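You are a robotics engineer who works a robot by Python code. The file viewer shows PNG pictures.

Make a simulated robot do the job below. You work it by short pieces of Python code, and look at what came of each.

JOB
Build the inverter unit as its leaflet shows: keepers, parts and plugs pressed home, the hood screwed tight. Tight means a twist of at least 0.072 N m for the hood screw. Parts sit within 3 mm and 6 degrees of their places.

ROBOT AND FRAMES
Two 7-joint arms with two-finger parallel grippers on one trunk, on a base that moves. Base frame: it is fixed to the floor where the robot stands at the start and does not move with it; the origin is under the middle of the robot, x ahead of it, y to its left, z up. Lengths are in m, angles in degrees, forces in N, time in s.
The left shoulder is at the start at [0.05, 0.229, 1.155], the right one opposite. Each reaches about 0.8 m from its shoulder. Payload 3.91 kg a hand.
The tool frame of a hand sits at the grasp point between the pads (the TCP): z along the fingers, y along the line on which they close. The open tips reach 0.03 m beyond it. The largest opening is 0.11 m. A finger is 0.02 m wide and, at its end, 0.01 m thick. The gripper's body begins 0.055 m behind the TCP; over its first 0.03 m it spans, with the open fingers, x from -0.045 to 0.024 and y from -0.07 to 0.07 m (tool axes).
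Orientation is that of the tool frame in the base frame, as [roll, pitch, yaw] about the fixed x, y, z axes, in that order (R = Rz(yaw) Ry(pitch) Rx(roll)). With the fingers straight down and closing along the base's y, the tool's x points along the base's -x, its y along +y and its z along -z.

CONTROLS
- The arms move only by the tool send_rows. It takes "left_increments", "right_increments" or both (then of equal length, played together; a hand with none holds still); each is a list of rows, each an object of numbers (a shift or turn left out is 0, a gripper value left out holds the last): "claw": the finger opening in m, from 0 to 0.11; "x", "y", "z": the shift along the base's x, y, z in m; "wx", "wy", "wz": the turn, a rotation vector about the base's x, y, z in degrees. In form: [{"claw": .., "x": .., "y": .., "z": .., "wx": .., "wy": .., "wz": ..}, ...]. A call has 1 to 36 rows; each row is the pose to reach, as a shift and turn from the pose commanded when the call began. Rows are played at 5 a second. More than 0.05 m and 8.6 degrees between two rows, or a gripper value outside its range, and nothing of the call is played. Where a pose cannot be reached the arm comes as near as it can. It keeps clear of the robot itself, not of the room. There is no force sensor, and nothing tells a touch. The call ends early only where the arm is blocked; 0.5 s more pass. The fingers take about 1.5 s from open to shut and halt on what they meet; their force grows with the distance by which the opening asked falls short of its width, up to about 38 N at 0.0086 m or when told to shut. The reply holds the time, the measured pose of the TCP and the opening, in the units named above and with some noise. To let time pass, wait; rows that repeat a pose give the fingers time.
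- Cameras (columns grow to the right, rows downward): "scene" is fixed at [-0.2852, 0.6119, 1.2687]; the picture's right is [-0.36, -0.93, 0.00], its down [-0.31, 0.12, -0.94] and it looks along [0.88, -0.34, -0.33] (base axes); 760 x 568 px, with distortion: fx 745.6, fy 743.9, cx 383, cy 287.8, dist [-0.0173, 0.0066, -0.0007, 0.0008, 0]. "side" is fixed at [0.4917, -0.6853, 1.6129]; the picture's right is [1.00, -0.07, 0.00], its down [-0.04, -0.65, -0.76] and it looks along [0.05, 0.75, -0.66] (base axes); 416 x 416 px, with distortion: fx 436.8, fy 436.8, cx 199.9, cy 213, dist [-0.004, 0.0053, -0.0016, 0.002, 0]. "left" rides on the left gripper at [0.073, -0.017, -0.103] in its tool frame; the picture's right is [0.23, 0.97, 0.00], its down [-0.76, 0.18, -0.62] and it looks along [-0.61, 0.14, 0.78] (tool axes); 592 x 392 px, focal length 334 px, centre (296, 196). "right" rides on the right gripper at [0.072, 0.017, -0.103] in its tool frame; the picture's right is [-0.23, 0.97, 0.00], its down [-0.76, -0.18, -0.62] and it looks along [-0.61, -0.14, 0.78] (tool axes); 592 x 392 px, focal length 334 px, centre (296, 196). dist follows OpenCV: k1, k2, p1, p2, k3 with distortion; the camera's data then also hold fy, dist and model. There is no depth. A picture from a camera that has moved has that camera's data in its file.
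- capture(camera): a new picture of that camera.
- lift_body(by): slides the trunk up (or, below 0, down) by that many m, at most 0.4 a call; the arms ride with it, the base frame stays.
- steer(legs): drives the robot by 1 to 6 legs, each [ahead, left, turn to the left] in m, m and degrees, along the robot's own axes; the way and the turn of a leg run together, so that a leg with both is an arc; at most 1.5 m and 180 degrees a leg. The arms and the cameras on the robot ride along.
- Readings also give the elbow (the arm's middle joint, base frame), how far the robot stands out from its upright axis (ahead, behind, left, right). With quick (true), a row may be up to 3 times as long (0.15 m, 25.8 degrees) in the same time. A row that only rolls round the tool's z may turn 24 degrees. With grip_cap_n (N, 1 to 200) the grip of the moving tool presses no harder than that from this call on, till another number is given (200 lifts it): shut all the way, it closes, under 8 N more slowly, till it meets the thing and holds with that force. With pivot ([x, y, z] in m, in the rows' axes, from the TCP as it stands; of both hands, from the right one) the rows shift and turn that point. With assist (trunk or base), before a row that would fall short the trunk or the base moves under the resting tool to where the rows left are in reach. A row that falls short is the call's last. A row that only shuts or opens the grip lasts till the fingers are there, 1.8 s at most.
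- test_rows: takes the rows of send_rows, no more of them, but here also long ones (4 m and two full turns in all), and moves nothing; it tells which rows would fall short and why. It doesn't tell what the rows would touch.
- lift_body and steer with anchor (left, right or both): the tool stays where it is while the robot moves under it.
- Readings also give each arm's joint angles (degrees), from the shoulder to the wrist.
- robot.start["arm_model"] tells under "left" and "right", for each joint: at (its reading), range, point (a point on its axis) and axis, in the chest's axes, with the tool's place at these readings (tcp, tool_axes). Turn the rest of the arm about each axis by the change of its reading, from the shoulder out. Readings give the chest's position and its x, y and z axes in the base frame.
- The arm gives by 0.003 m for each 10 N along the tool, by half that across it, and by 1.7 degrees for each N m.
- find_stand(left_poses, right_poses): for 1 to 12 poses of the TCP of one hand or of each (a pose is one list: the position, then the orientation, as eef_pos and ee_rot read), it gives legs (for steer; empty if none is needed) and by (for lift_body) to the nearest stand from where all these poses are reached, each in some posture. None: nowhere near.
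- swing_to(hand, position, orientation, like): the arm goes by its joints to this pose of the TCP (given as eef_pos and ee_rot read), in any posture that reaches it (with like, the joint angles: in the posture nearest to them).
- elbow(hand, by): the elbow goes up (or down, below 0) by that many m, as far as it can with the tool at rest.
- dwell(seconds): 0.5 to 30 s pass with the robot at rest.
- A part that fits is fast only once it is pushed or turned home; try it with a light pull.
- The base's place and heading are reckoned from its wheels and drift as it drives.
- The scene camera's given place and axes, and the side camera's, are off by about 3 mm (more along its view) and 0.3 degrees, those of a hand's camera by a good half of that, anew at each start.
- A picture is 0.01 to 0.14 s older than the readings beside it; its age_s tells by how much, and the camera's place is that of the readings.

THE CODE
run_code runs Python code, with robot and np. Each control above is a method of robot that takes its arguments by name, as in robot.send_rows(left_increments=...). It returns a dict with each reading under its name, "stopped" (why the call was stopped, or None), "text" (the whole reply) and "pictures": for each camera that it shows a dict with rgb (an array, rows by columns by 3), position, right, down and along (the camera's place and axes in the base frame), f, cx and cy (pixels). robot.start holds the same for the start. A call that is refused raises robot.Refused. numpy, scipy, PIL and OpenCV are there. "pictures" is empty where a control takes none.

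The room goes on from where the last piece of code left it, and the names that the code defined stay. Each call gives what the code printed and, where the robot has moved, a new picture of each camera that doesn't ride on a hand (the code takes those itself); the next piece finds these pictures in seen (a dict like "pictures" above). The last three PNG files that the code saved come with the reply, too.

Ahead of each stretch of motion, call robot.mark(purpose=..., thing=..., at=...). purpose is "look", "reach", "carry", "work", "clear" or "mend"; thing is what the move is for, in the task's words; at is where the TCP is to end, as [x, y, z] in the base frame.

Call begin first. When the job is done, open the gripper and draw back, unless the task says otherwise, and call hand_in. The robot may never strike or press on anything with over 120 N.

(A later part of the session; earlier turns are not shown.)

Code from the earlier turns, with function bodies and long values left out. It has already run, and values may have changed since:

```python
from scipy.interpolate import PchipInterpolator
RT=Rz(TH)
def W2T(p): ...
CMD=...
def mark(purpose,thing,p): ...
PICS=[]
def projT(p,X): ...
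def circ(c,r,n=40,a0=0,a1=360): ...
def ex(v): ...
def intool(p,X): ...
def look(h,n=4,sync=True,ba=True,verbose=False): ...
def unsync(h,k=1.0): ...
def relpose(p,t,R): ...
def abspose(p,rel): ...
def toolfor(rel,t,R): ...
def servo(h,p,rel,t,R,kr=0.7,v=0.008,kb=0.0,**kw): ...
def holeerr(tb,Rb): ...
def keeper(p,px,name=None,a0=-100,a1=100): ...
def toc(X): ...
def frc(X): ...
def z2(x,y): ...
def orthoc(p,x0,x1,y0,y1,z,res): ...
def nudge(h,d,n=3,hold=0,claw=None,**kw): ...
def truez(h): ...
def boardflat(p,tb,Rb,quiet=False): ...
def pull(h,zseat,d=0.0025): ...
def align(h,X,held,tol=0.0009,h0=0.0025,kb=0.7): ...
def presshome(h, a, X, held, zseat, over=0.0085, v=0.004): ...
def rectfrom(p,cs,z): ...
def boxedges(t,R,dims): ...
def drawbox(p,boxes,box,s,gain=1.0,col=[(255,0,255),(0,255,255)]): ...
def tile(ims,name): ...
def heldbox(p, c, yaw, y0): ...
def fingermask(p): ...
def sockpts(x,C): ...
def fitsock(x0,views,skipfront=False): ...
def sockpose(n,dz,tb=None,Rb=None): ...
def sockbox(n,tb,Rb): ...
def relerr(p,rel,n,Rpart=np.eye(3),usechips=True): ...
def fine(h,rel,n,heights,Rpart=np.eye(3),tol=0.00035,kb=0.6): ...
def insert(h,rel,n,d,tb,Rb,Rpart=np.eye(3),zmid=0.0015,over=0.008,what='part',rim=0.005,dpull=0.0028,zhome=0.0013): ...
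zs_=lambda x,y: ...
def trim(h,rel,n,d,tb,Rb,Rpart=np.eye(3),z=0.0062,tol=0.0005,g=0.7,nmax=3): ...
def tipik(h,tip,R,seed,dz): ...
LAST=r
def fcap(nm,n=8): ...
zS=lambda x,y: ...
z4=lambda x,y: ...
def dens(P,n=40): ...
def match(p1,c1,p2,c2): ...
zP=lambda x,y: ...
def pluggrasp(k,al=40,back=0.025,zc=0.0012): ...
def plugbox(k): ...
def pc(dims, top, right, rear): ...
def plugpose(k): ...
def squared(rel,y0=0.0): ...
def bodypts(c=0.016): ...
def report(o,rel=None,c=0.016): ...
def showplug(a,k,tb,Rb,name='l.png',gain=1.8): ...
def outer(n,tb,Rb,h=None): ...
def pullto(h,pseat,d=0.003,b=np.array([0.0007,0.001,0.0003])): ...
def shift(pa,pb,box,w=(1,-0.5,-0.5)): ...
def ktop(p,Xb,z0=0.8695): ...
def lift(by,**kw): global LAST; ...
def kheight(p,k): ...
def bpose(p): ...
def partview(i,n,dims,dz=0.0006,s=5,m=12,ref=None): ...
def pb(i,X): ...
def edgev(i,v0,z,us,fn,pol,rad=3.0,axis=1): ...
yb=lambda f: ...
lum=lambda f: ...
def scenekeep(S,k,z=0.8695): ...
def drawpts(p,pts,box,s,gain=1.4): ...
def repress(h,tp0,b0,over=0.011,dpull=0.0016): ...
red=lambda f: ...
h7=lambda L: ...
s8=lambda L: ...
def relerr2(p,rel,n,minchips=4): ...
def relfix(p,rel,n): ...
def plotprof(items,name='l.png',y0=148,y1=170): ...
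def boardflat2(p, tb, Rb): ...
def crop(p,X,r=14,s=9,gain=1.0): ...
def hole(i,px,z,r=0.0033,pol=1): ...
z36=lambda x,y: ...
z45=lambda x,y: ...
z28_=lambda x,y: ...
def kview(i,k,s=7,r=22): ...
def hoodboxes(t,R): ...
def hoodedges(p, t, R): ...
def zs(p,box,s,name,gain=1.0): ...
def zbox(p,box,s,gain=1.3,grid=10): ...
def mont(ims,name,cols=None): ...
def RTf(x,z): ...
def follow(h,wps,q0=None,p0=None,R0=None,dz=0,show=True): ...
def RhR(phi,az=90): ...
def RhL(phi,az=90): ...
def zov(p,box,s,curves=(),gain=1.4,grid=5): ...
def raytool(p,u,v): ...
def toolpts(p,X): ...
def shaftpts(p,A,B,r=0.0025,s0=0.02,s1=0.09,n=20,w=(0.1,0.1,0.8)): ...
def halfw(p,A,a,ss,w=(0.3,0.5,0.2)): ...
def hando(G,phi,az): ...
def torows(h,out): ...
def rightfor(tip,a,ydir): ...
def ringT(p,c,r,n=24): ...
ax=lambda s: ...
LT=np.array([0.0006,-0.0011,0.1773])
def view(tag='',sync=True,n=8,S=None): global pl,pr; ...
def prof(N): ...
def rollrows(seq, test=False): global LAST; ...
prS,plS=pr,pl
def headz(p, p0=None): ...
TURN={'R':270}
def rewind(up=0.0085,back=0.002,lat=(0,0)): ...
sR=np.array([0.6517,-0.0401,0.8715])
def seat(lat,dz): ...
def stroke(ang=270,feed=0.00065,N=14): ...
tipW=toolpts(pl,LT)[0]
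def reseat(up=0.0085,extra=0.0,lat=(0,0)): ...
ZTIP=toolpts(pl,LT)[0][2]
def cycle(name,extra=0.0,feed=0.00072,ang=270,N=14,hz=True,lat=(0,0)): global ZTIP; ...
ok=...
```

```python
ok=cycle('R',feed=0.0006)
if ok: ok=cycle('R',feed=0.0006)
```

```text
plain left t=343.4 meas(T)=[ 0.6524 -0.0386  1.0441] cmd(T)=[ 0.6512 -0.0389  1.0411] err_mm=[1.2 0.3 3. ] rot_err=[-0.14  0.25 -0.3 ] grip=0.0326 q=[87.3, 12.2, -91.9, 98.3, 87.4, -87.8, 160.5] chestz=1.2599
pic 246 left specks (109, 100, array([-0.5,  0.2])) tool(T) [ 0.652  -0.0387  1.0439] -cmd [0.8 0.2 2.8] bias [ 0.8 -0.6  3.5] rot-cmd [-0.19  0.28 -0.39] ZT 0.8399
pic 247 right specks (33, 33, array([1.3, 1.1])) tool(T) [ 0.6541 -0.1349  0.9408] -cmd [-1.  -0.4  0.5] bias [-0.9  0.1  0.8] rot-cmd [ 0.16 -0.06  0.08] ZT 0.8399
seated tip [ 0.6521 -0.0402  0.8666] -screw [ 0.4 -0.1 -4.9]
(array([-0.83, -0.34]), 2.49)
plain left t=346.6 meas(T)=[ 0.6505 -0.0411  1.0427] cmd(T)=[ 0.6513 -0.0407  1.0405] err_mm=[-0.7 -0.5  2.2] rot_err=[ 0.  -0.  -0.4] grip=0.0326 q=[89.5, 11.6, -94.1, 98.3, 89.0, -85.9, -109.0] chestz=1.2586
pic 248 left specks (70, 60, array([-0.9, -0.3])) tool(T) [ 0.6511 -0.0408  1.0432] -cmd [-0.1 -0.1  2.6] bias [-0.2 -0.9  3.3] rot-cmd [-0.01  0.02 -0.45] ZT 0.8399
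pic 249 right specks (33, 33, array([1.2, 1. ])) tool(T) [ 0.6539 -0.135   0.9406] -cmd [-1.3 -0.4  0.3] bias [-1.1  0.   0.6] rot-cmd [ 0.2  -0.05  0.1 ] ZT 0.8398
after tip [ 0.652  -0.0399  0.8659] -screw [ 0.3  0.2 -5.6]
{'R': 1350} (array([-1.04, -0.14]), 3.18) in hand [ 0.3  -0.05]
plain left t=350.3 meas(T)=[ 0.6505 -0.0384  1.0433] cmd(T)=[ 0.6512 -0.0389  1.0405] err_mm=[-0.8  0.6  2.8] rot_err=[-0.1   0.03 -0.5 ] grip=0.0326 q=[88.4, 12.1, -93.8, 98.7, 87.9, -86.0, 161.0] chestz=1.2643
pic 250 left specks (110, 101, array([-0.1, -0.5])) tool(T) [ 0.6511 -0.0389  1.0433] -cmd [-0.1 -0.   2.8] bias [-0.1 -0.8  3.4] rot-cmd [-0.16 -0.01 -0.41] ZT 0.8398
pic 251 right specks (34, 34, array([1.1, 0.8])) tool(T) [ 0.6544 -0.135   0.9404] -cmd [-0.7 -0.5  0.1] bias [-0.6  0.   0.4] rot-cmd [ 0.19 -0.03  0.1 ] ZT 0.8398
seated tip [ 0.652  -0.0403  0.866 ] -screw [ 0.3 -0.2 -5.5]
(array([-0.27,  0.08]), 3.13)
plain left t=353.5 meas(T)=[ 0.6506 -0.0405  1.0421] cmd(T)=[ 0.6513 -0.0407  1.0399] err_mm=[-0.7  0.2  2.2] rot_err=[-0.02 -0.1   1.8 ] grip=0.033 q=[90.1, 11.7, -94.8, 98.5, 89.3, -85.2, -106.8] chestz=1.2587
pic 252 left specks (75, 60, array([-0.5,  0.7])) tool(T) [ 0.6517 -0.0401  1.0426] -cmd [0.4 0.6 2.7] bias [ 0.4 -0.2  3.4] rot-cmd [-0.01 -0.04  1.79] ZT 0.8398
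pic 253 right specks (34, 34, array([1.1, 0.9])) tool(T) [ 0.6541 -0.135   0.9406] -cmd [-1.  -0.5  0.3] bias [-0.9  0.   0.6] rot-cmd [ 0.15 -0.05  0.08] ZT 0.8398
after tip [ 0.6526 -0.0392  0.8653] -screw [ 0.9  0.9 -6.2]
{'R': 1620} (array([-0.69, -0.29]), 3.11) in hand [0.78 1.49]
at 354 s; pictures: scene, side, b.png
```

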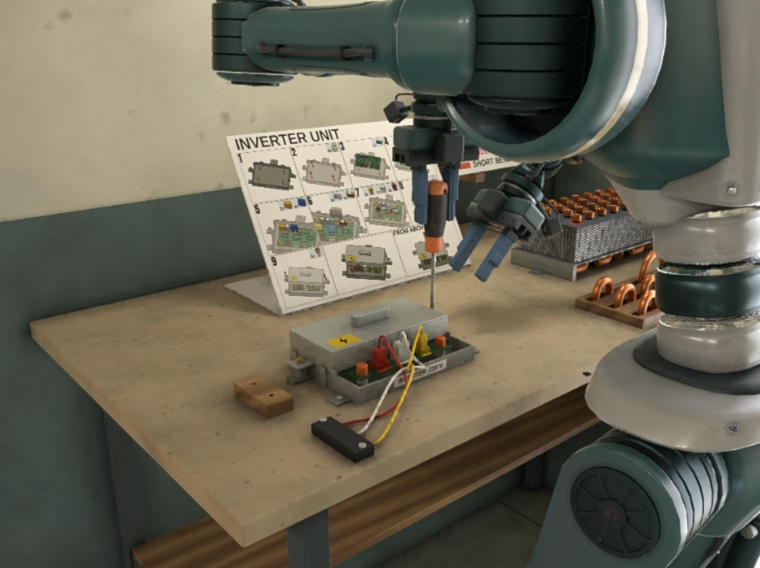

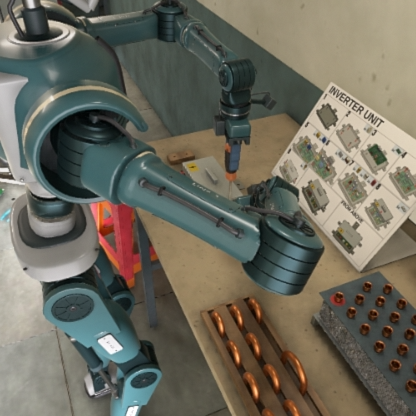

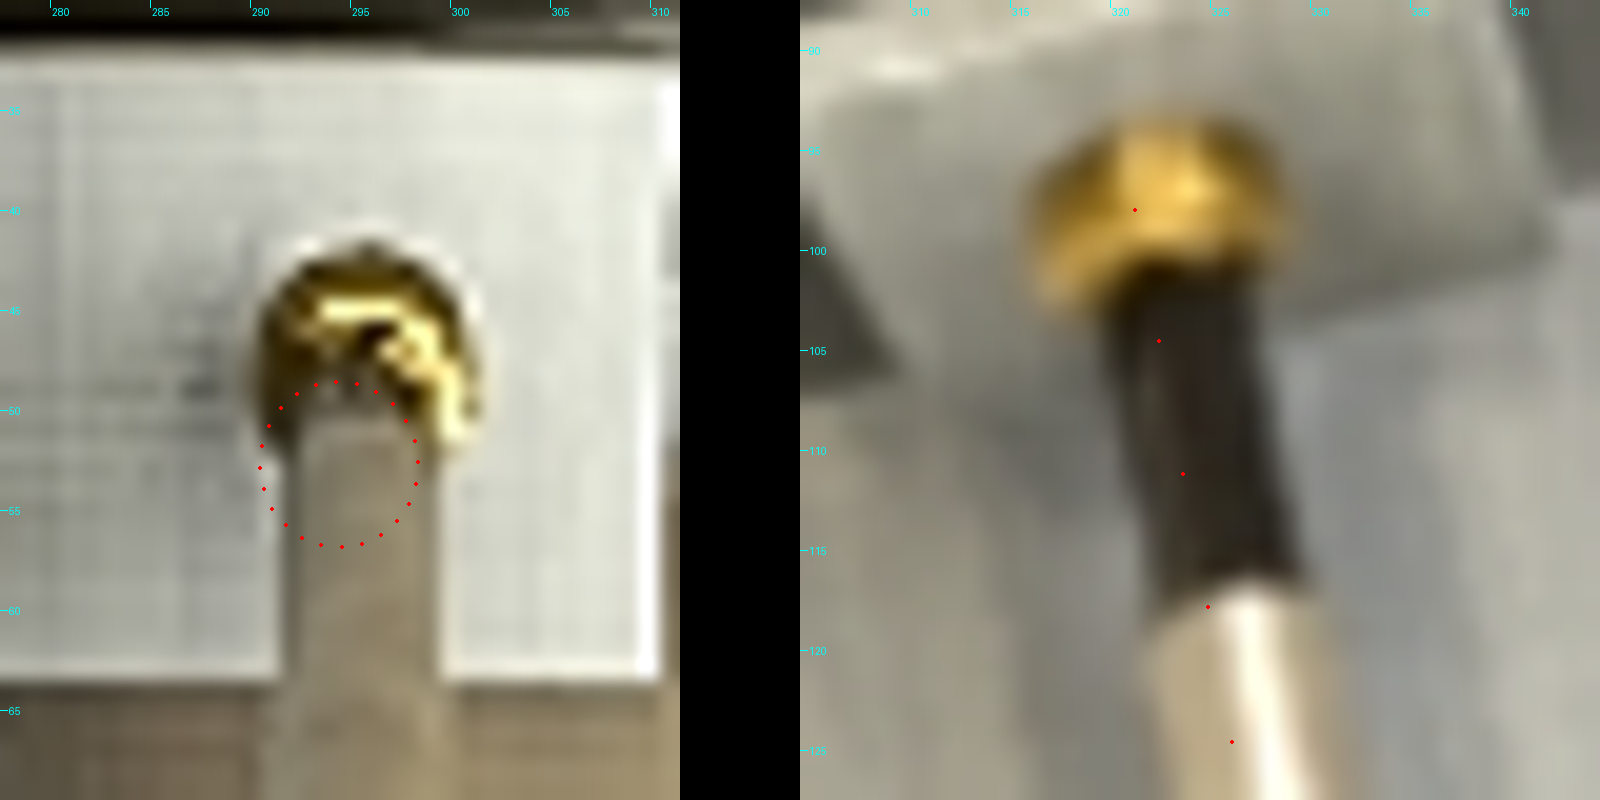

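```python
pA=PICS[248]
mont([zbox(pA,(220,20,380,260),3.6,1.1,10),zbox(pl,(220,20,380,260),3.6,1.1,10)],'a.png')
ims=[zbox(PICS[i],(305,82,345,125),11,1.7,5) for i in (229,231,237,241,245,249,251,253)]
mont(ims,'b.png',4)
print(LAST['text'])
```

```text
t: 353.5
left_eef_pos: [0.6283, 0.1735, 1.0421]
left_ee_rot: [-180.0, -0.1, 5.8]
left_grip_width: 0.033
left_joint angles: [90.1, 11.7, -94.8, 98.5, 89.3, -85.2, -106.8]
left_elbow: [0.4959, 0.443, 1.2566]
right_eef_pos: [0.6612, 0.0852, 0.9406]
right_ee_rot: [180.0, 41.7, -77.4]
right_grip_width: 0.0498
right_joint angles: [75.0, 56.0, -105.9, 111.5, -79.7, 31.3, 136.6]
right_elbow: [0.6254, -0.3028, 1.2037]
left joints allow a turn about the tool's z of: [60.0, -280.0]
trunk travel left (down, up): [-0.48, 0.023]
robot x, y, heading: [0.2462, 0.0695, 19.3]
stands out: [0.495, 0.295, 0.322, 0.542]
chest position: [0.2479, 0.0676, 1.2587]
chest axes: [[0.9435, 0.3312, 0.0005], [-0.3312, 0.9435, 0.0], [-0.0004, -0.0001, 1.0]]
at 354 s; pictures: a.png, b.png
```

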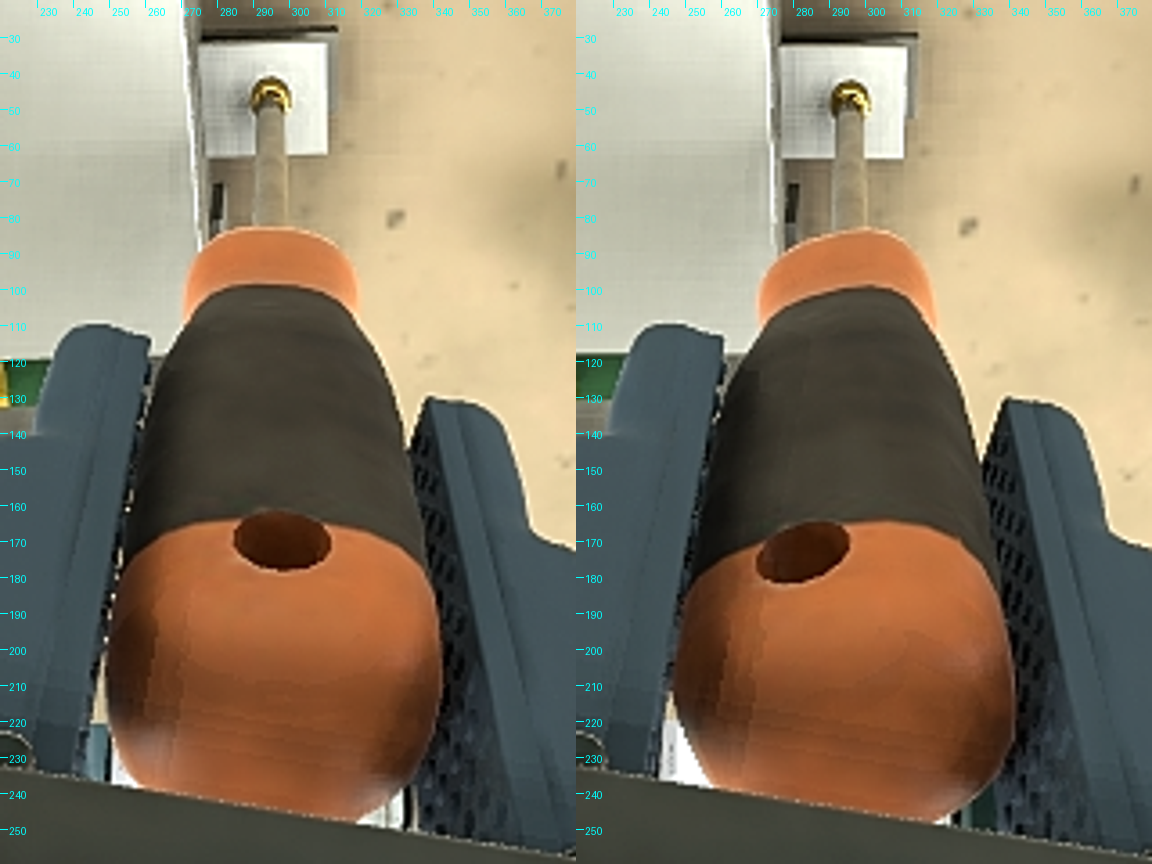

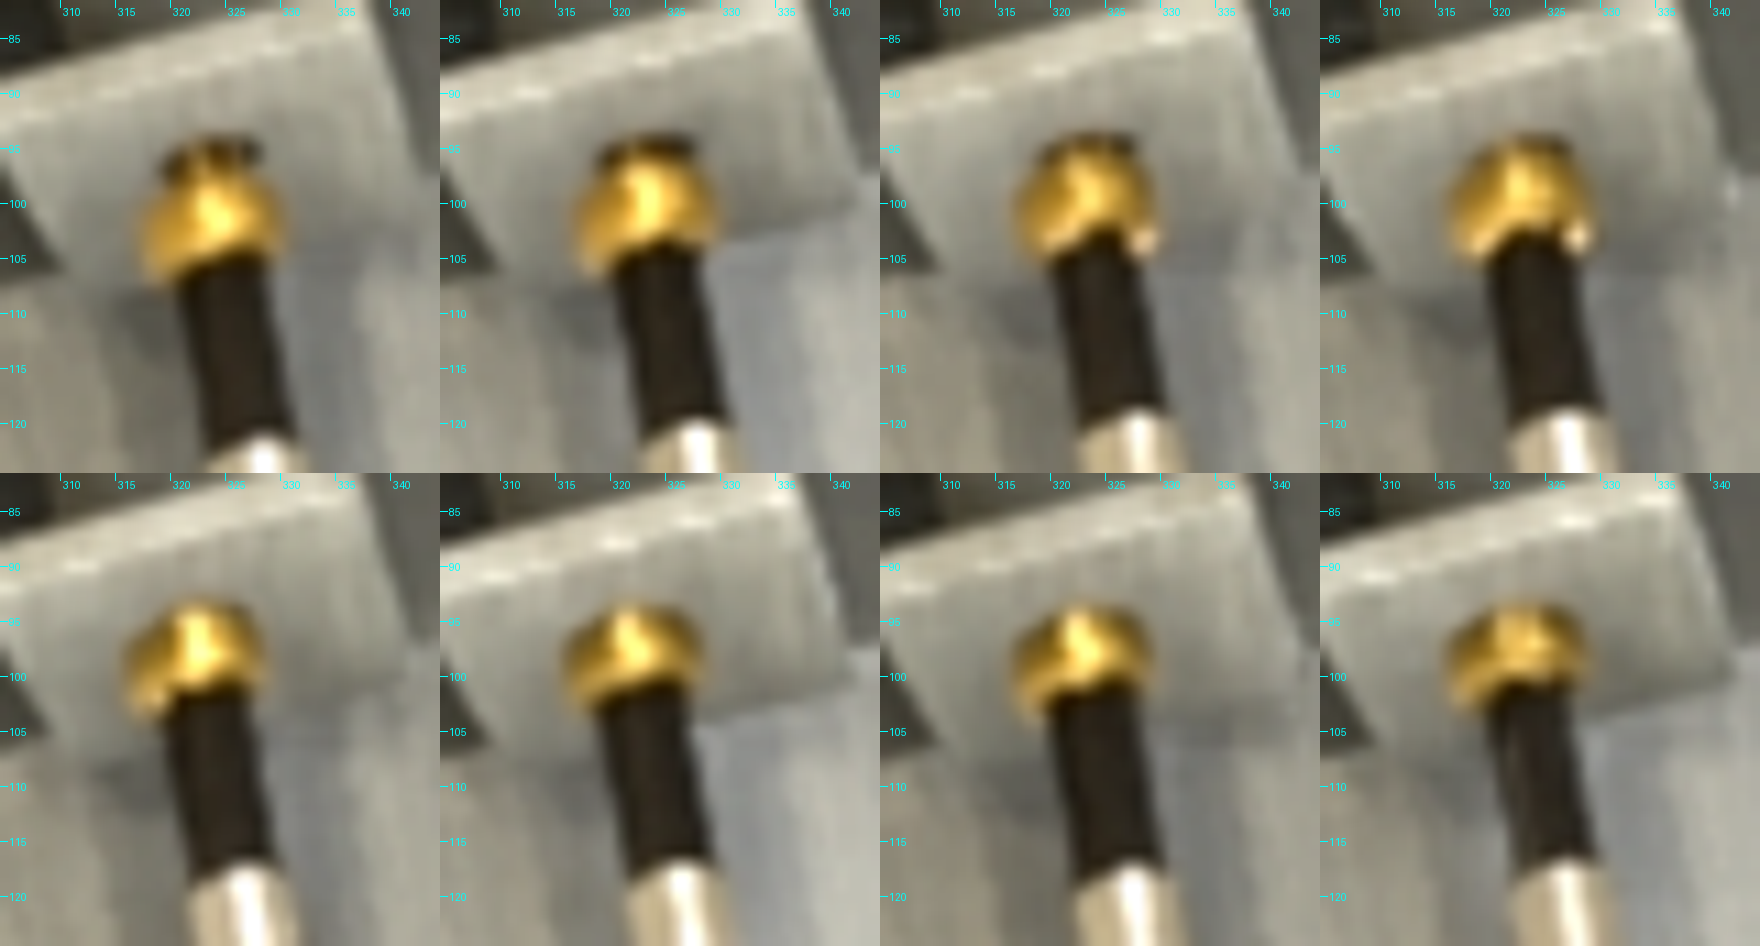

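```python
r=rollrows([([0,0,0.0003],1.2),([0,0,0.0016],2.2)])
view('unwound',sync=False); print(headz(pr),'in hand',shift(PICS[252],pl,(270,80,325,110)),shift(PICS[252],pl,(262,155,305,190)))
```

```text
plain left t=354.4 meas(T)=[ 0.6507 -0.0395  1.0427] cmd(T)=[ 0.6513 -0.0407  1.0415] err_mm=[-0.6  1.2  1.2] rot_err=[ 0.12  0.08 -0.3 ] grip=0.033 q=[90.1, 11.5, -94.7, 98.2, 89.4, -85.4, -106.6] chestz=1.2587
pic 254 left specks (79, 66, array([-0.8, -0.9])) tool(T) [ 0.6521 -0.0404  1.0426] -cmd [0.8 0.3 1. ] bias [ 0.7 -0.4  1.7] rot-cmd [ 0.12  0.09 -0.16] ZT 0.8398
pic 255 right specks (34, 34, array([1.2, 0.9])) tool(T) [ 0.6542 -0.1349  0.9405] -cmd [-0.9 -0.4  0.2] bias [-0.8  0.1  0.5] rot-cmd [0.16 0.01 0.1 ] ZT 0.8398
unwound tip [ 0.6526 -0.0391  0.8653] -screw [ 0.9  1.  -6.2]
(array([-0.63, -0.05]), 3.37) in hand [0.04 0.02] [ 0.08 -0.02]
at 354 s; pictures: scene, side, b.png
```

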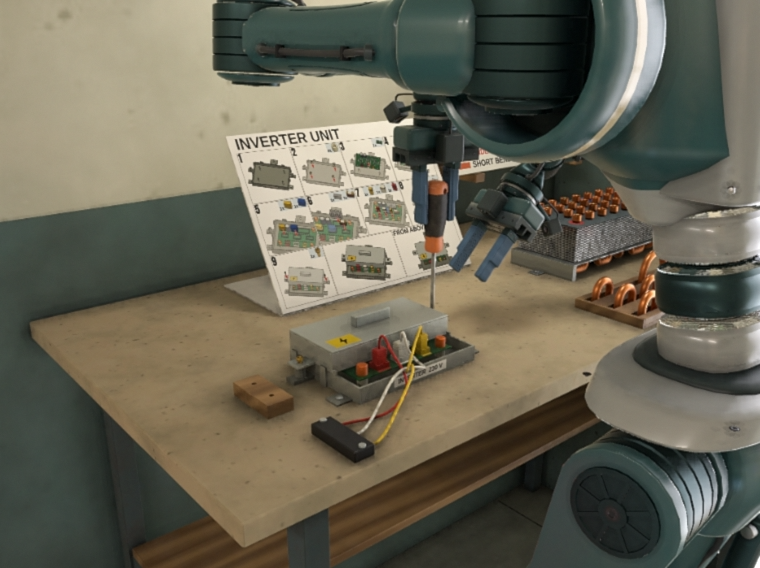

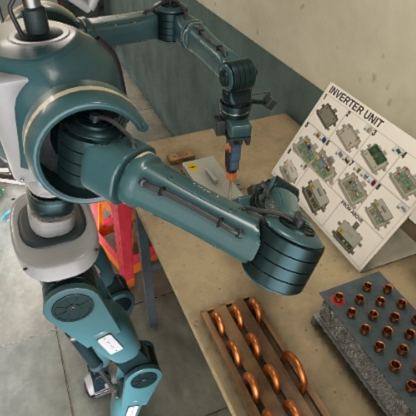

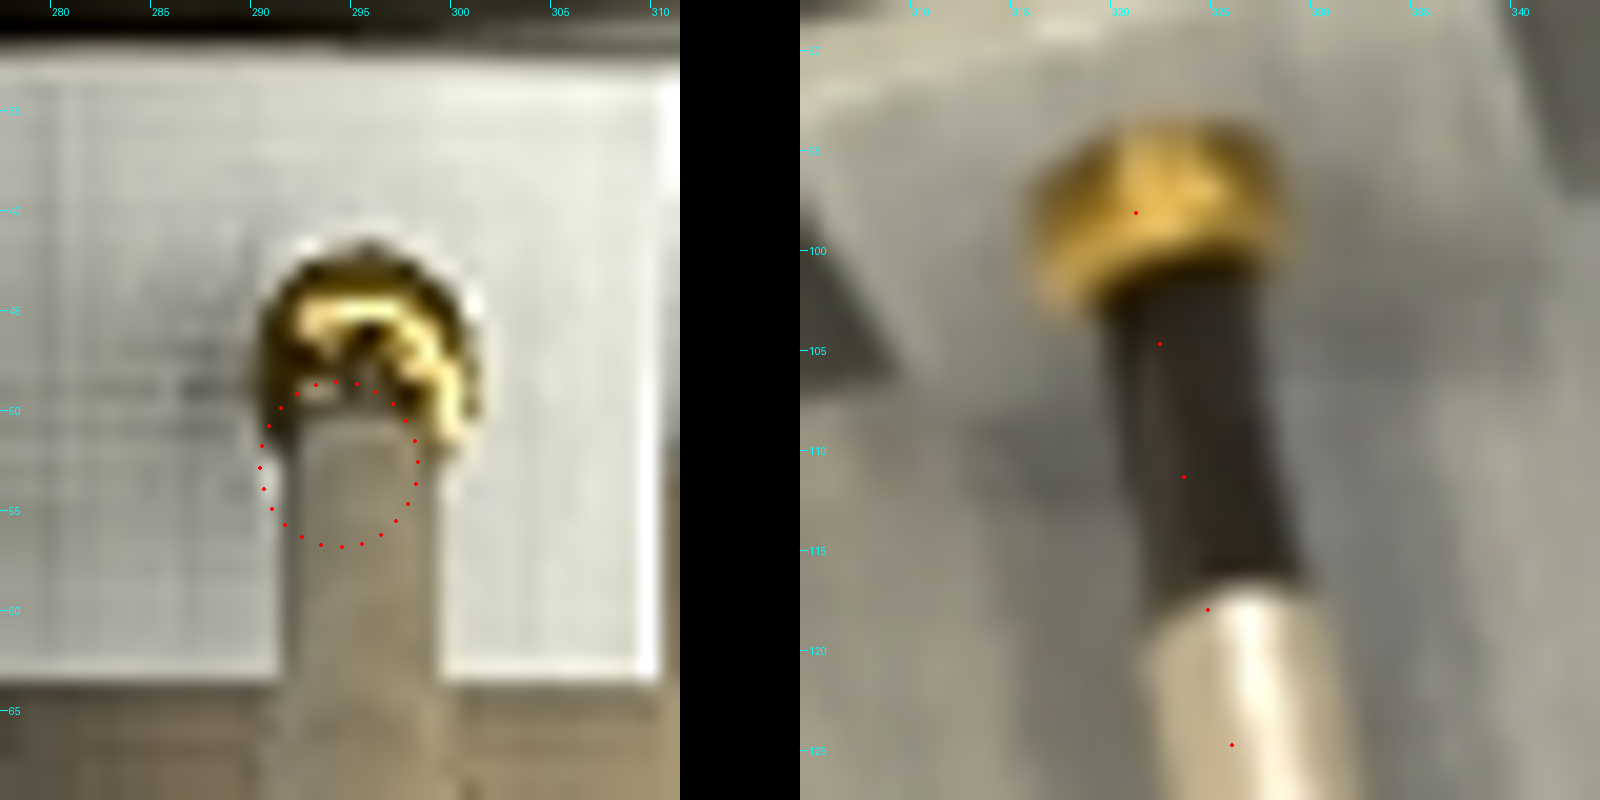

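```python
LTn=intool(pl,[0.652,-0.0401,0.8656]); print(LTn,LT)
LT=LTn; LH=np.array([0.0,0.0,0.0])
sL=np.array([0.6534,0.1919,0.8722])
unsync('left')
tip0=W2T(CMD['left'][0]+CMD['left'][1]@LT); print(tip0)
yaw0=np.degrees(np.arctan2(*(RT.T@CMD['left'][1])[[1,0],1]))-90; print(yaw0)
dA=(75-yaw0)%360; print(dA)
dL=sL+[0,0,0.008]-tip0
wp=np.array([[0,0,0],[0,0,0.012],[0,0.004,0.042],[0.0005,0.06,0.056],[0.001,0.18,0.056],[dL[0],dL[1]+0.001,0.042],[dL[0],dL[1],dL[2]]])
s=np.r_[0,np.cumsum(np.linalg.norm(np.diff(wp,axis=0),axis=1)**0.75)]; fp=PchipInterpolator(s/s[-1],wp)
N=19; T_=prof(N)
ang=np.r_[0,0,0,prof(14),1,1]*dA
seq=[(fp(t),a) for t,a in zip(T_,ang)]
for d_,a in seq: print((tip0+d_).round(4),round(a))
rollrows(seq,test=True)
```

```text
[0.0002 0.     0.177 ] [ 0.0006 -0.0011  0.1773]
[ 0.6515 -0.04    0.8639]
-192.8
267.8
[ 0.6515 -0.04    0.8675] 0
[ 0.6515 -0.04    0.8787] 0
[ 0.6515 -0.0385  0.8951] 0
[ 0.6516 -0.0355  0.9067] 7
[ 0.6516 -0.0246  0.9128] 27
[ 0.6518 -0.0058  0.9174] 48
[0.652  0.0148 0.9198] 70
[0.6521 0.0337 0.9199] 91
[0.6522 0.0542 0.9199] 112
[0.6523 0.0756 0.9199] 134
[0.6523 0.0972 0.9199] 155
[0.6524 0.1181 0.9199] 177
[0.6525 0.1374 0.9199] 198
[0.6528 0.1574 0.9186] 220
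[0.6531 0.1781 0.9146] 241
[0.6534 0.1915 0.9086] 261
[0.6534 0.1929 0.8999] 268
[0.6534 0.1923 0.886 ] 268
[0.6534 0.1919 0.8802] 268
every row is in reach
at 354 s; pictures: scene, side
```

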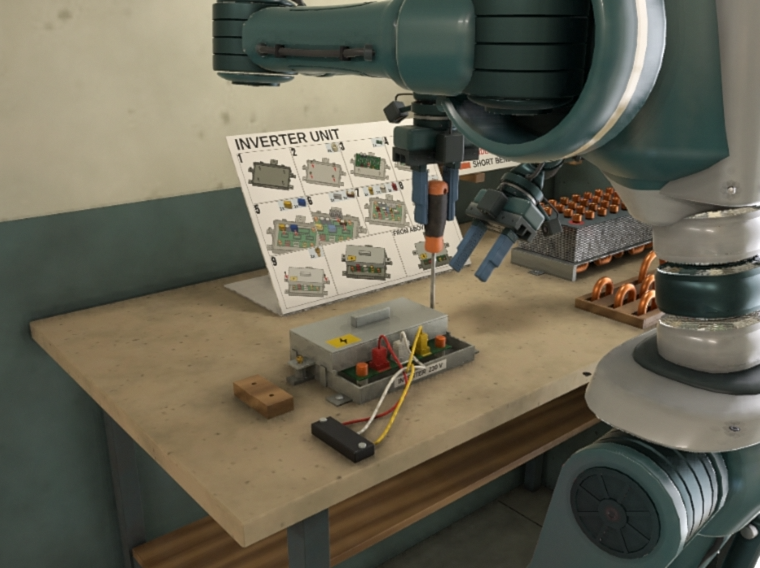

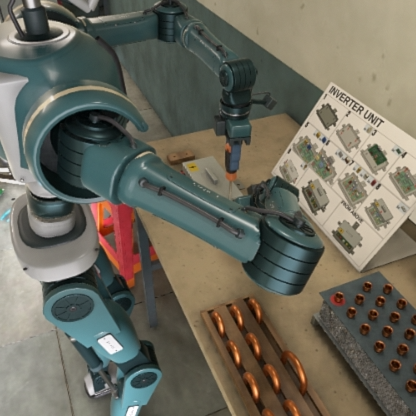

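```python
mark('carry','screwdriver',sL+[0,0,0.185])
r=rollrows([([0,0,0.003],0),([0,0,0.009],0),([0,0,0.016],0)])
plU=pl
view('out',sync=False,n=16)
print('in hand',shift(plU,pl,(270,80,325,110)),shift(plU,pl,(262,155,305,190)))
def headmodel(c,zb): return [circ(np.array([c[0],c[1],zb]),0.0045,28),circ(np.array([c[0],c[1],zb+0.004]),0.0035,20)]
ear=np.array([[0.6515+a*0.012,-0.0404+b,0.8639] for a in np.linspace(-1,1,13) for b in (-0.012,)]+[[0.6515+a*0.012,-0.0404+b,0.8639] for a in (-1,1) for b in np.linspace(-0.012,0.016,15)])
mont([zov(pr,(300,80,345,120),20,[],1.7,5),zov(pr,(300,80,345,120),20,headmodel((0.652,-0.0401),0.8639)+[ear],1.7,5)],'a.png')
prR=pr
```

```text
plain left t=355.5 meas(T)=[ 0.6508 -0.0399  1.0584] cmd(T)=[ 0.6513 -0.04    1.0568] err_mm=[-0.6  0.   1.6] rot_err=[-0.02 -0.1  -0.4 ] grip=0.033 q=[91.4, 11.9, -94.1, 99.0, 90.6, -85.9, -106.5] chestz=1.2614
pic 256 left specks (84, 72, array([-0.9, -0.2])) tool(T) [ 0.651  -0.0398  1.0577] -cmd [-0.4  0.1  0.8] bias [-0.4  0.1  0.8] rot-cmd [-0.04 -0.08 -0.41] ZT 0.8398
pic 257 right specks (33, 33, array([1.4, 1.1])) tool(T) [ 0.6547 -0.135   0.9406] -cmd [-0.5 -0.5  0.3] bias [-0.3  0.   0.6] rot-cmd [ 0.2  -0.05  0.1 ] ZT 0.8398
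out tip [ 0.6514 -0.04    0.8807] -screw [-0.3  0.1  9.2]
in hand [0.02 0.01] [0.01 0.02]
at 355 s; pictures: scene, side, b.png, a.png
```

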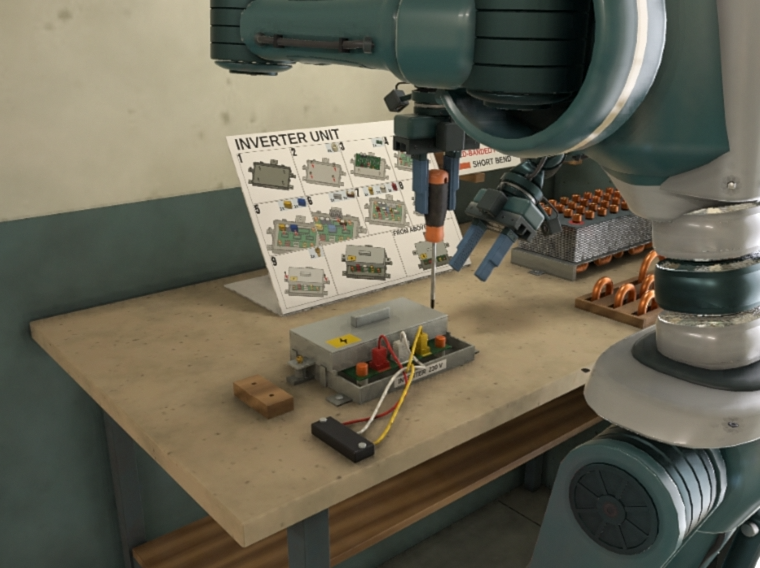

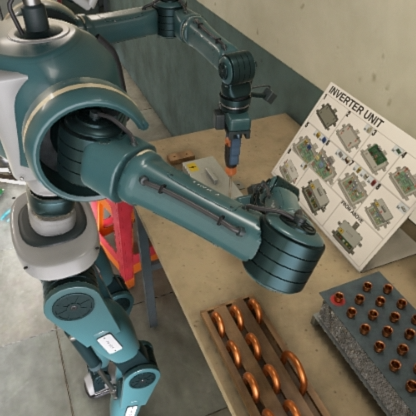

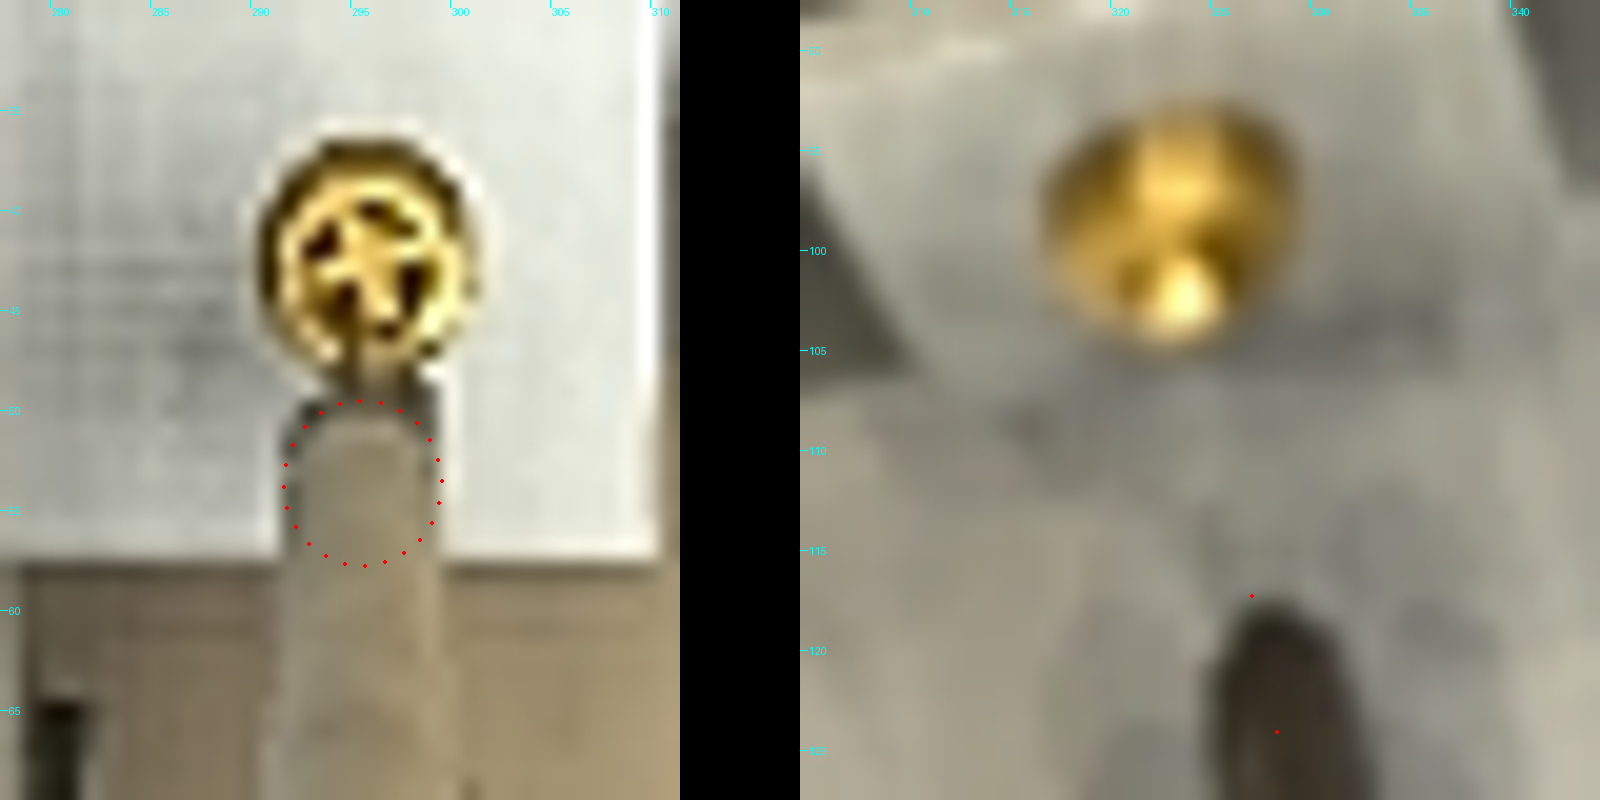

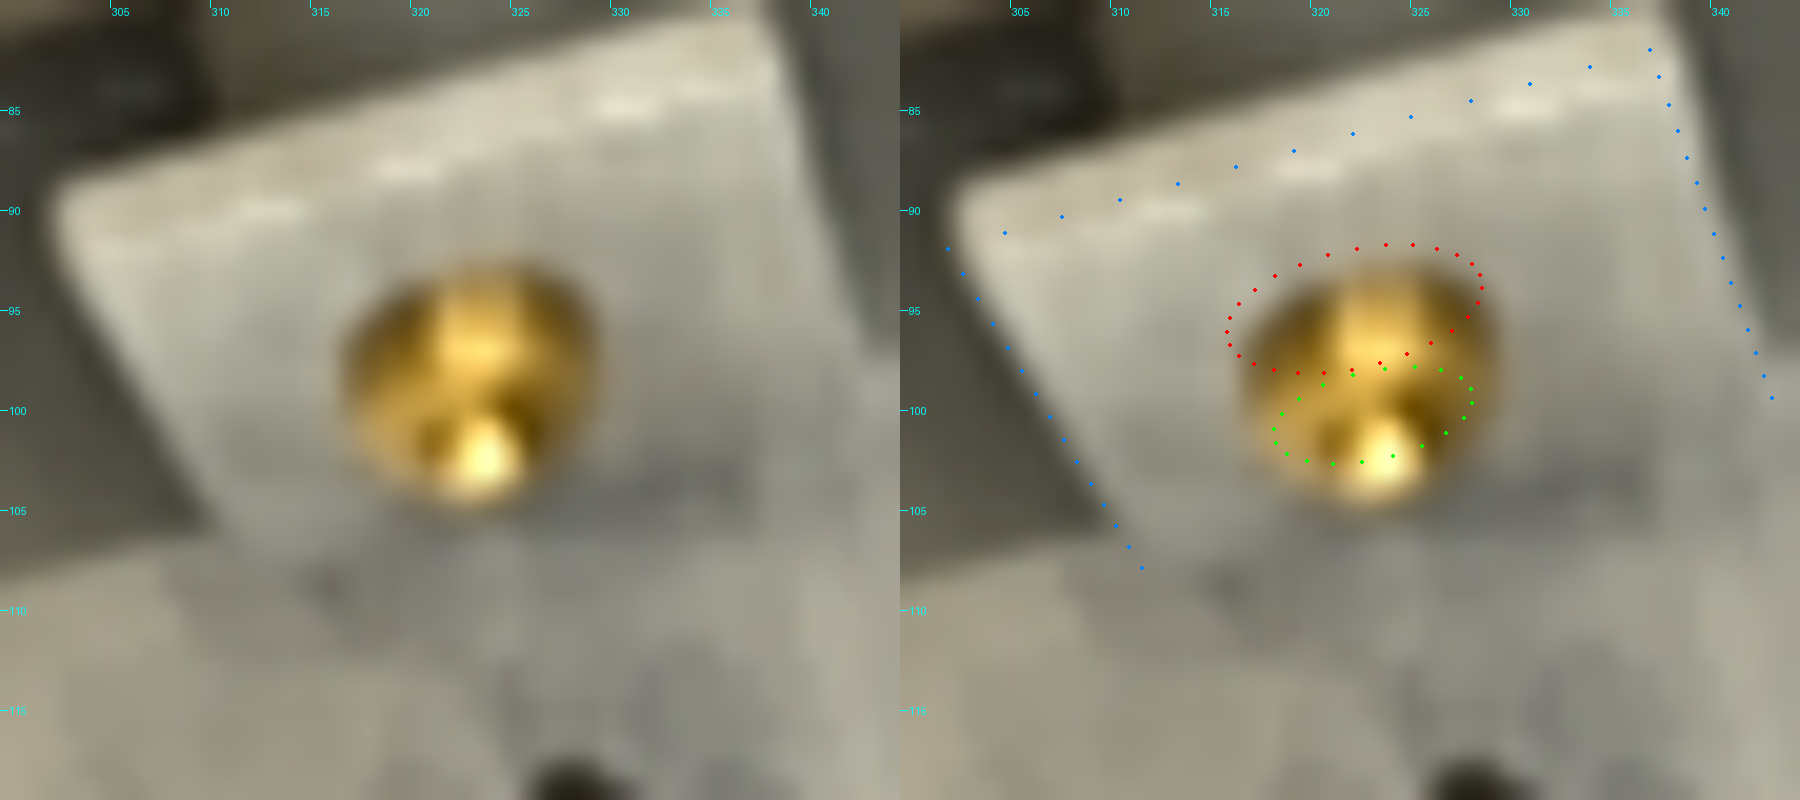

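```python
LT=np.array([-0.0003,0.0001,0.1768])
tip0=W2T(CMD['left'][0]+CMD['left'][1]@LT); print(tip0)
dL=sL+[0,0,0.008]-tip0
wp=np.array([[0,0,0],[0,0.004,0.026],[0.0005,0.06,0.040],[0.001,0.18,0.040],[dL[0],dL[1]+0.001,0.026],[dL[0],dL[1],dL[2]]])
s=np.r_[0,np.cumsum(np.linalg.norm(np.diff(wp,axis=0),axis=1)**0.75)]; fp=PchipInterpolator(s/s[-1],wp)
N=17; T_=prof(N)
ang=np.r_[0,prof(14),1,1]*dA
seq=[(fp(t),a) for t,a in zip(T_,ang)]
for d_,a in seq: print((tip0+d_).round(4),round(a))
r=rollrows(seq)
pl=look('left',n=12); sc=fcap('scene',12); pr=look('right',n=8,sync=False)
ax=lambda s:LT+(LH-LT)*s/0.177
print('tip',toolpts(pl,LT)[0],((toolpts(pl,LT)[0]-sL)*1000).round(1))
line=toolpts(pl,[ax(s) for s in np.arange(0,0.05,0.005)])
mont([zov(pl,(278,30,312,70),20,[ringT(pl,ax(0.0155),0.003),circ(sL,0.0035,24)],1.0,5),zov(sc,(280,325,320,370),18,[line,circ(sL,0.0035,16)],1.6,5)],'b.png')
```

```text
[ 0.651 -0.04   0.88 ]
[ 0.651  -0.0398  0.8861] 0
[ 0.651  -0.0378  0.9006] 7
[ 0.651  -0.0328  0.9092] 27
[ 0.6512 -0.0174  0.9151] 48
[0.6514 0.0039 0.919 ] 70
[0.6515 0.0243 0.92  ] 91
[0.6516 0.045  0.92  ] 112
[0.6517 0.0671 0.92  ] 134
[0.6518 0.0898 0.92  ] 155
[0.6519 0.112  0.92  ] 177
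[0.652  0.1328 0.92  ] 198
[0.6522 0.1531 0.9193] 220
[0.6528 0.1753 0.9155] 241
[0.6533 0.1907 0.9094] 261
[0.6534 0.1929 0.9008] 268
[0.6534 0.1924 0.8862] 268
[0.6534 0.1919 0.8802] 268
refused: row 3 steps farther than a row can; nothing moved
quick left t=359.2 meas(T)=[0.6556 0.1913 1.0584] cmd(T)=[0.6534 0.1916 1.057 ] err_mm=[ 2.2 -0.3  1.4] rot_err=[-0.03 -0.1  -0.1 ] grip=0.033 q=[100.2, 52.8, -104.3, 117.7, 92.5, -81.6, 138.4] chestz=1.2591
pic 258 left specks (172, 127, array([-0.6, -0.3])) tool(T) [0.655  0.1907 1.0573] -cmd [ 1.6 -0.9  0.3] bias [ 1.6 -0.9  0.3] rot-cmd [-0.06 -0.1  -0.23] ZT 0.8398
pic 259 right specks (33, 32, array([1.2, 0.8])) tool(T) [ 0.6545 -0.1351  0.9404] -cmd [-0.7 -0.6  0.1] bias [-0.5 -0.1  0.4] rot-cmd [ 0.15 -0.01  0.09] ZT 0.8398
tip [0.6553 0.1908 0.8805] [ 1.9 -1.1  8.3]
at 359 s; pictures: scene, side, b.png
```

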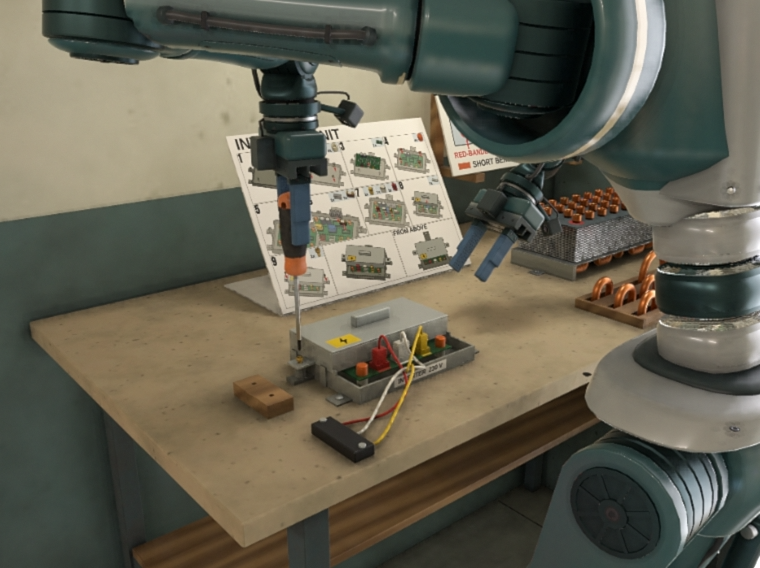

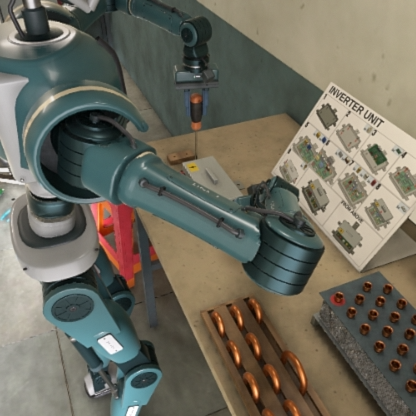

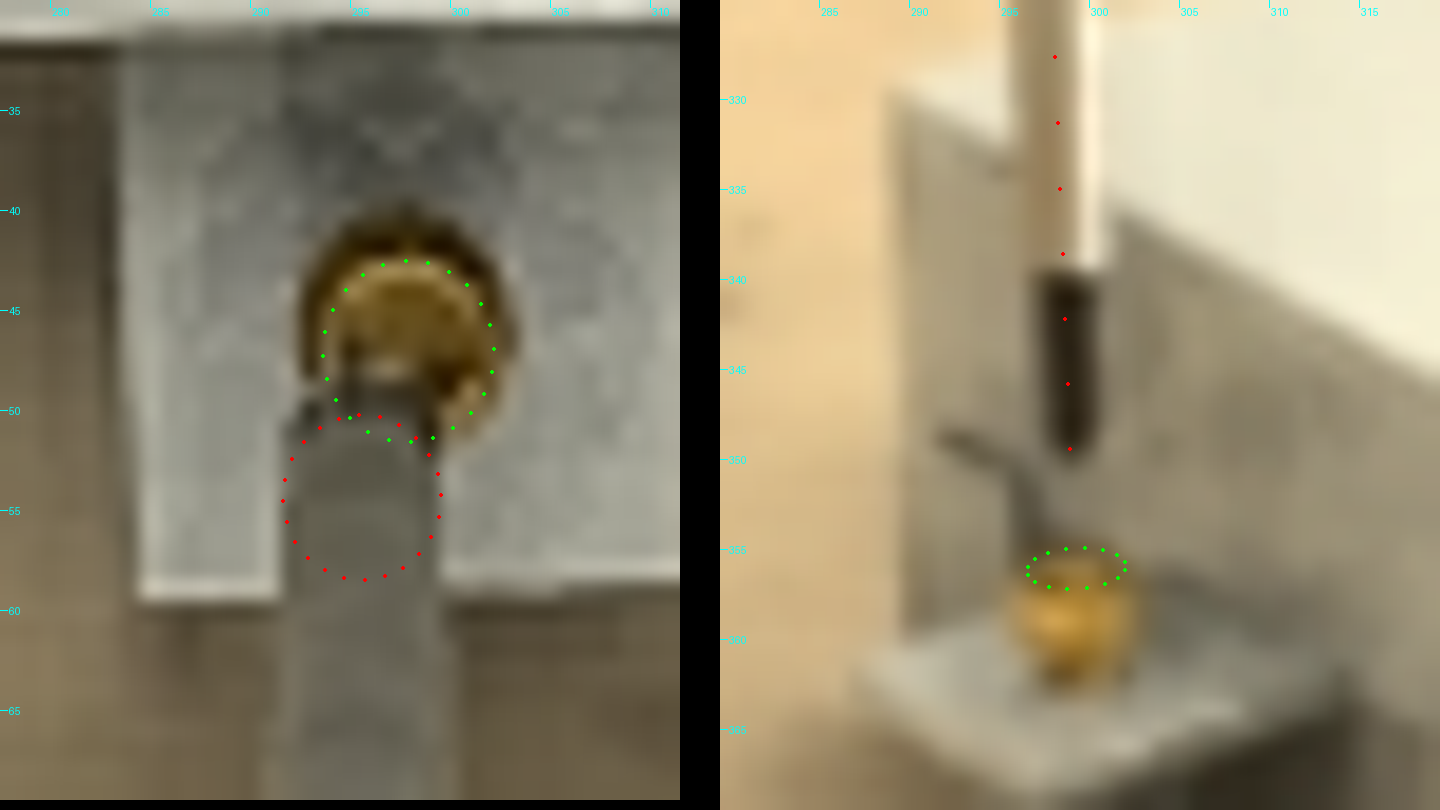

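```python
sL=np.array([0.6534,0.1917,0.8722])
mark('work','hood screw',sL+[0,0,0.171])
def viewL(tag='',sync=False,n=8):
    global pl,sc
    pl=look('left',n=n,sync=sync); sc=fcap('scene',n)
    tipW=toolpts(pl,LT)[0]; print(tag,'tip',tipW,'-screw',((tipW-sL)*1000).round(1))
    line=toolpts(pl,[ax(s) for s in np.arange(0,0.05,0.005)])
    mont([zov(pl,(278,30,312,70),20,[ringT(pl,ax(0.0155),0.003)],1.2,5),zov(sc,(280,330,320,375),18,[line],1.6,5)],'b.png')
r=rollrows([([-0.0008,0.0004,-0.002],0),([-0.0014,0.0006,-0.005],0),([-0.0014,0.0006,-0.0072],0)])
viewL()
```

```text
plain left t=360.1 meas(T)=[0.6537 0.1923 1.0502] cmd(T)=[0.6536 0.1913 1.0501] err_mm=[0.2 1.1 0.1] rot_err=[-0.03 -0.1  -0.2 ] grip=0.033 q=[99.4, 53.0, -104.7, 117.9, 91.6, -81.0, 138.4] chestz=1.2591
pic 260 left specks (171, 153, array([ 0.5, -0.4])) tool(T) [0.6539 0.1918 1.0506] -cmd [0.4 0.5 0.5] bias [ 1.9 -0.4  0.8] rot-cmd [-0.03 -0.11 -0.31] ZT 0.8398
 tip [0.6543 0.192  0.8738] -screw [0.9 0.3 1.6]
at 360 s; pictures: scene, side, b.png
```

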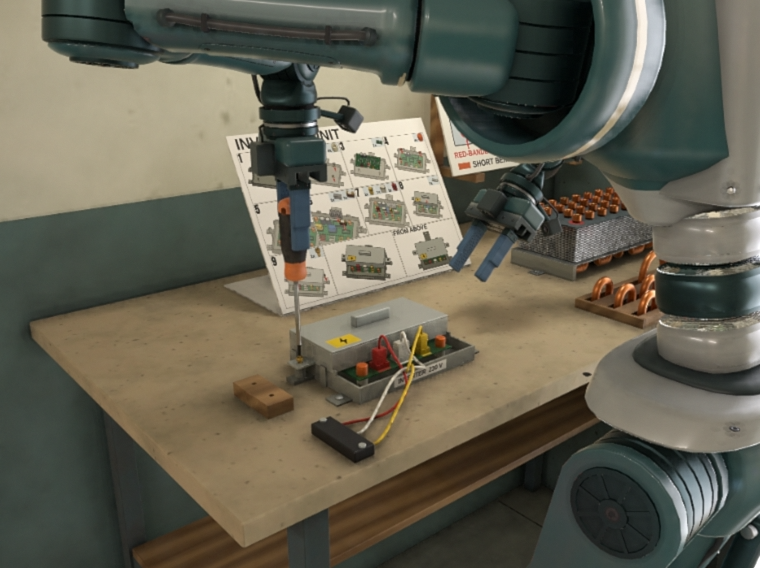

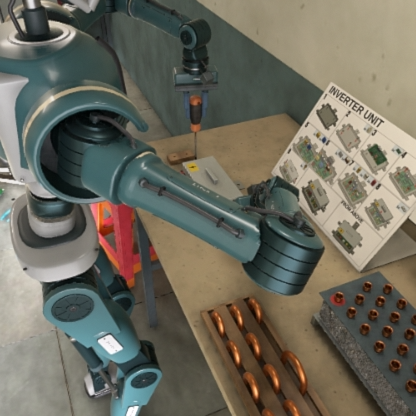

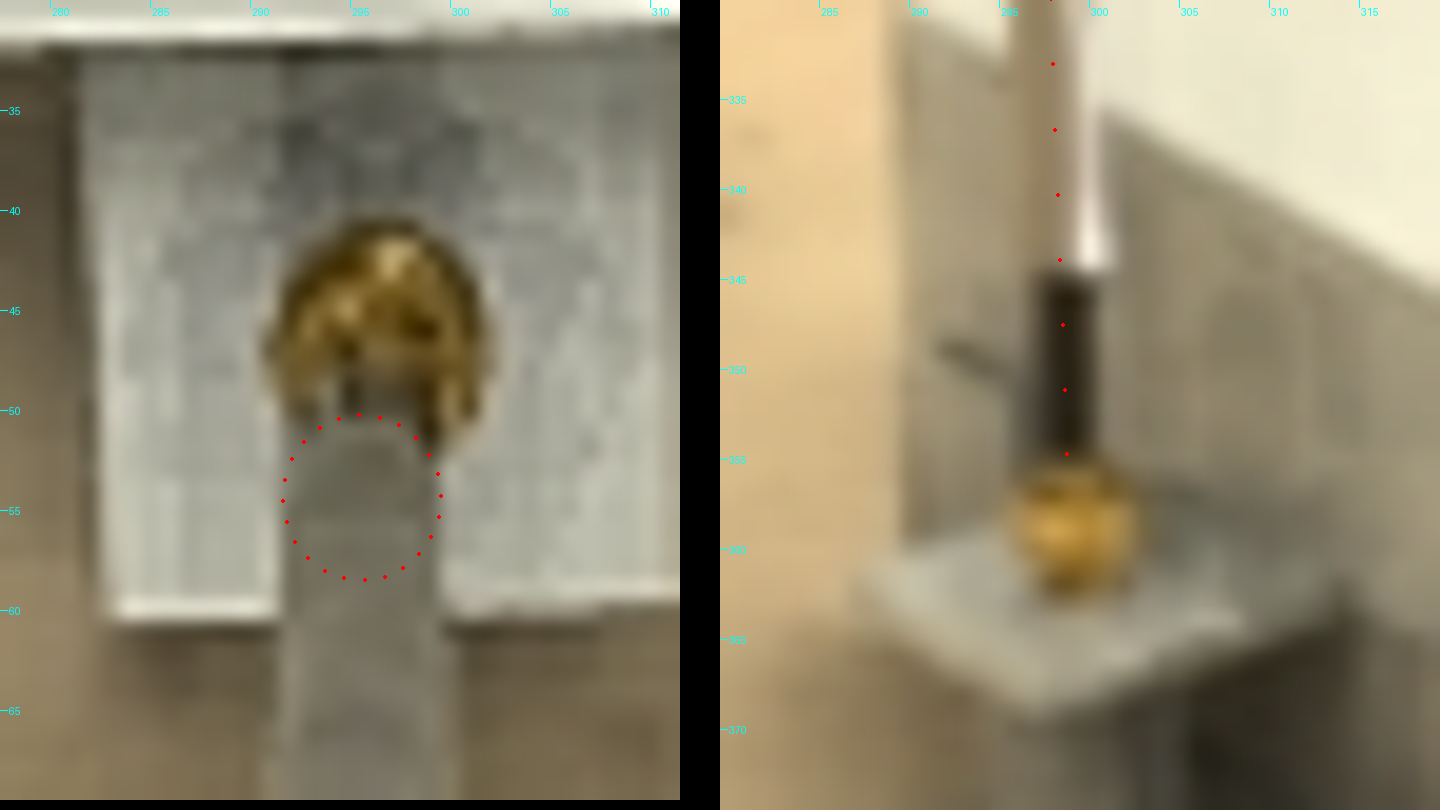

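```python
r=rollrows([([-0.0004,-0.0001,-0.0015],0),([-0.0005,-0.0002,-0.0035],0),([-0.0005,-0.0002,-0.0055],0),([-0.0005,-0.0002,-0.0072],0)])
viewL('seated',n=12)
plS,scS=pl,sc
```

```text
plain left t=361.2 meas(T)=[0.6521 0.1911 1.0464] cmd(T)=[0.6531 0.1911 1.0429] err_mm=[-0.9  0.   3.5] rot_err=[ 0.06 -0.53 -0.2 ] grip=0.033 q=[98.9, 53.2, -104.8, 118.4, 90.7, -80.5, 138.9] chestz=1.2592
pic 261 left specks (160, 150, array([-0.5,  0.1])) tool(T) [0.6523 0.1918 1.0468] -cmd [-0.7  0.7  3.8] bias [ 0.8 -0.2  4.2] rot-cmd [ 0.03 -0.43 -0.23] ZT 0.8398
seated tip [0.6536 0.1922 0.87  ] -screw [ 0.2  0.5 -2.2]
at 361 s; pictures: scene, side, b.png
```

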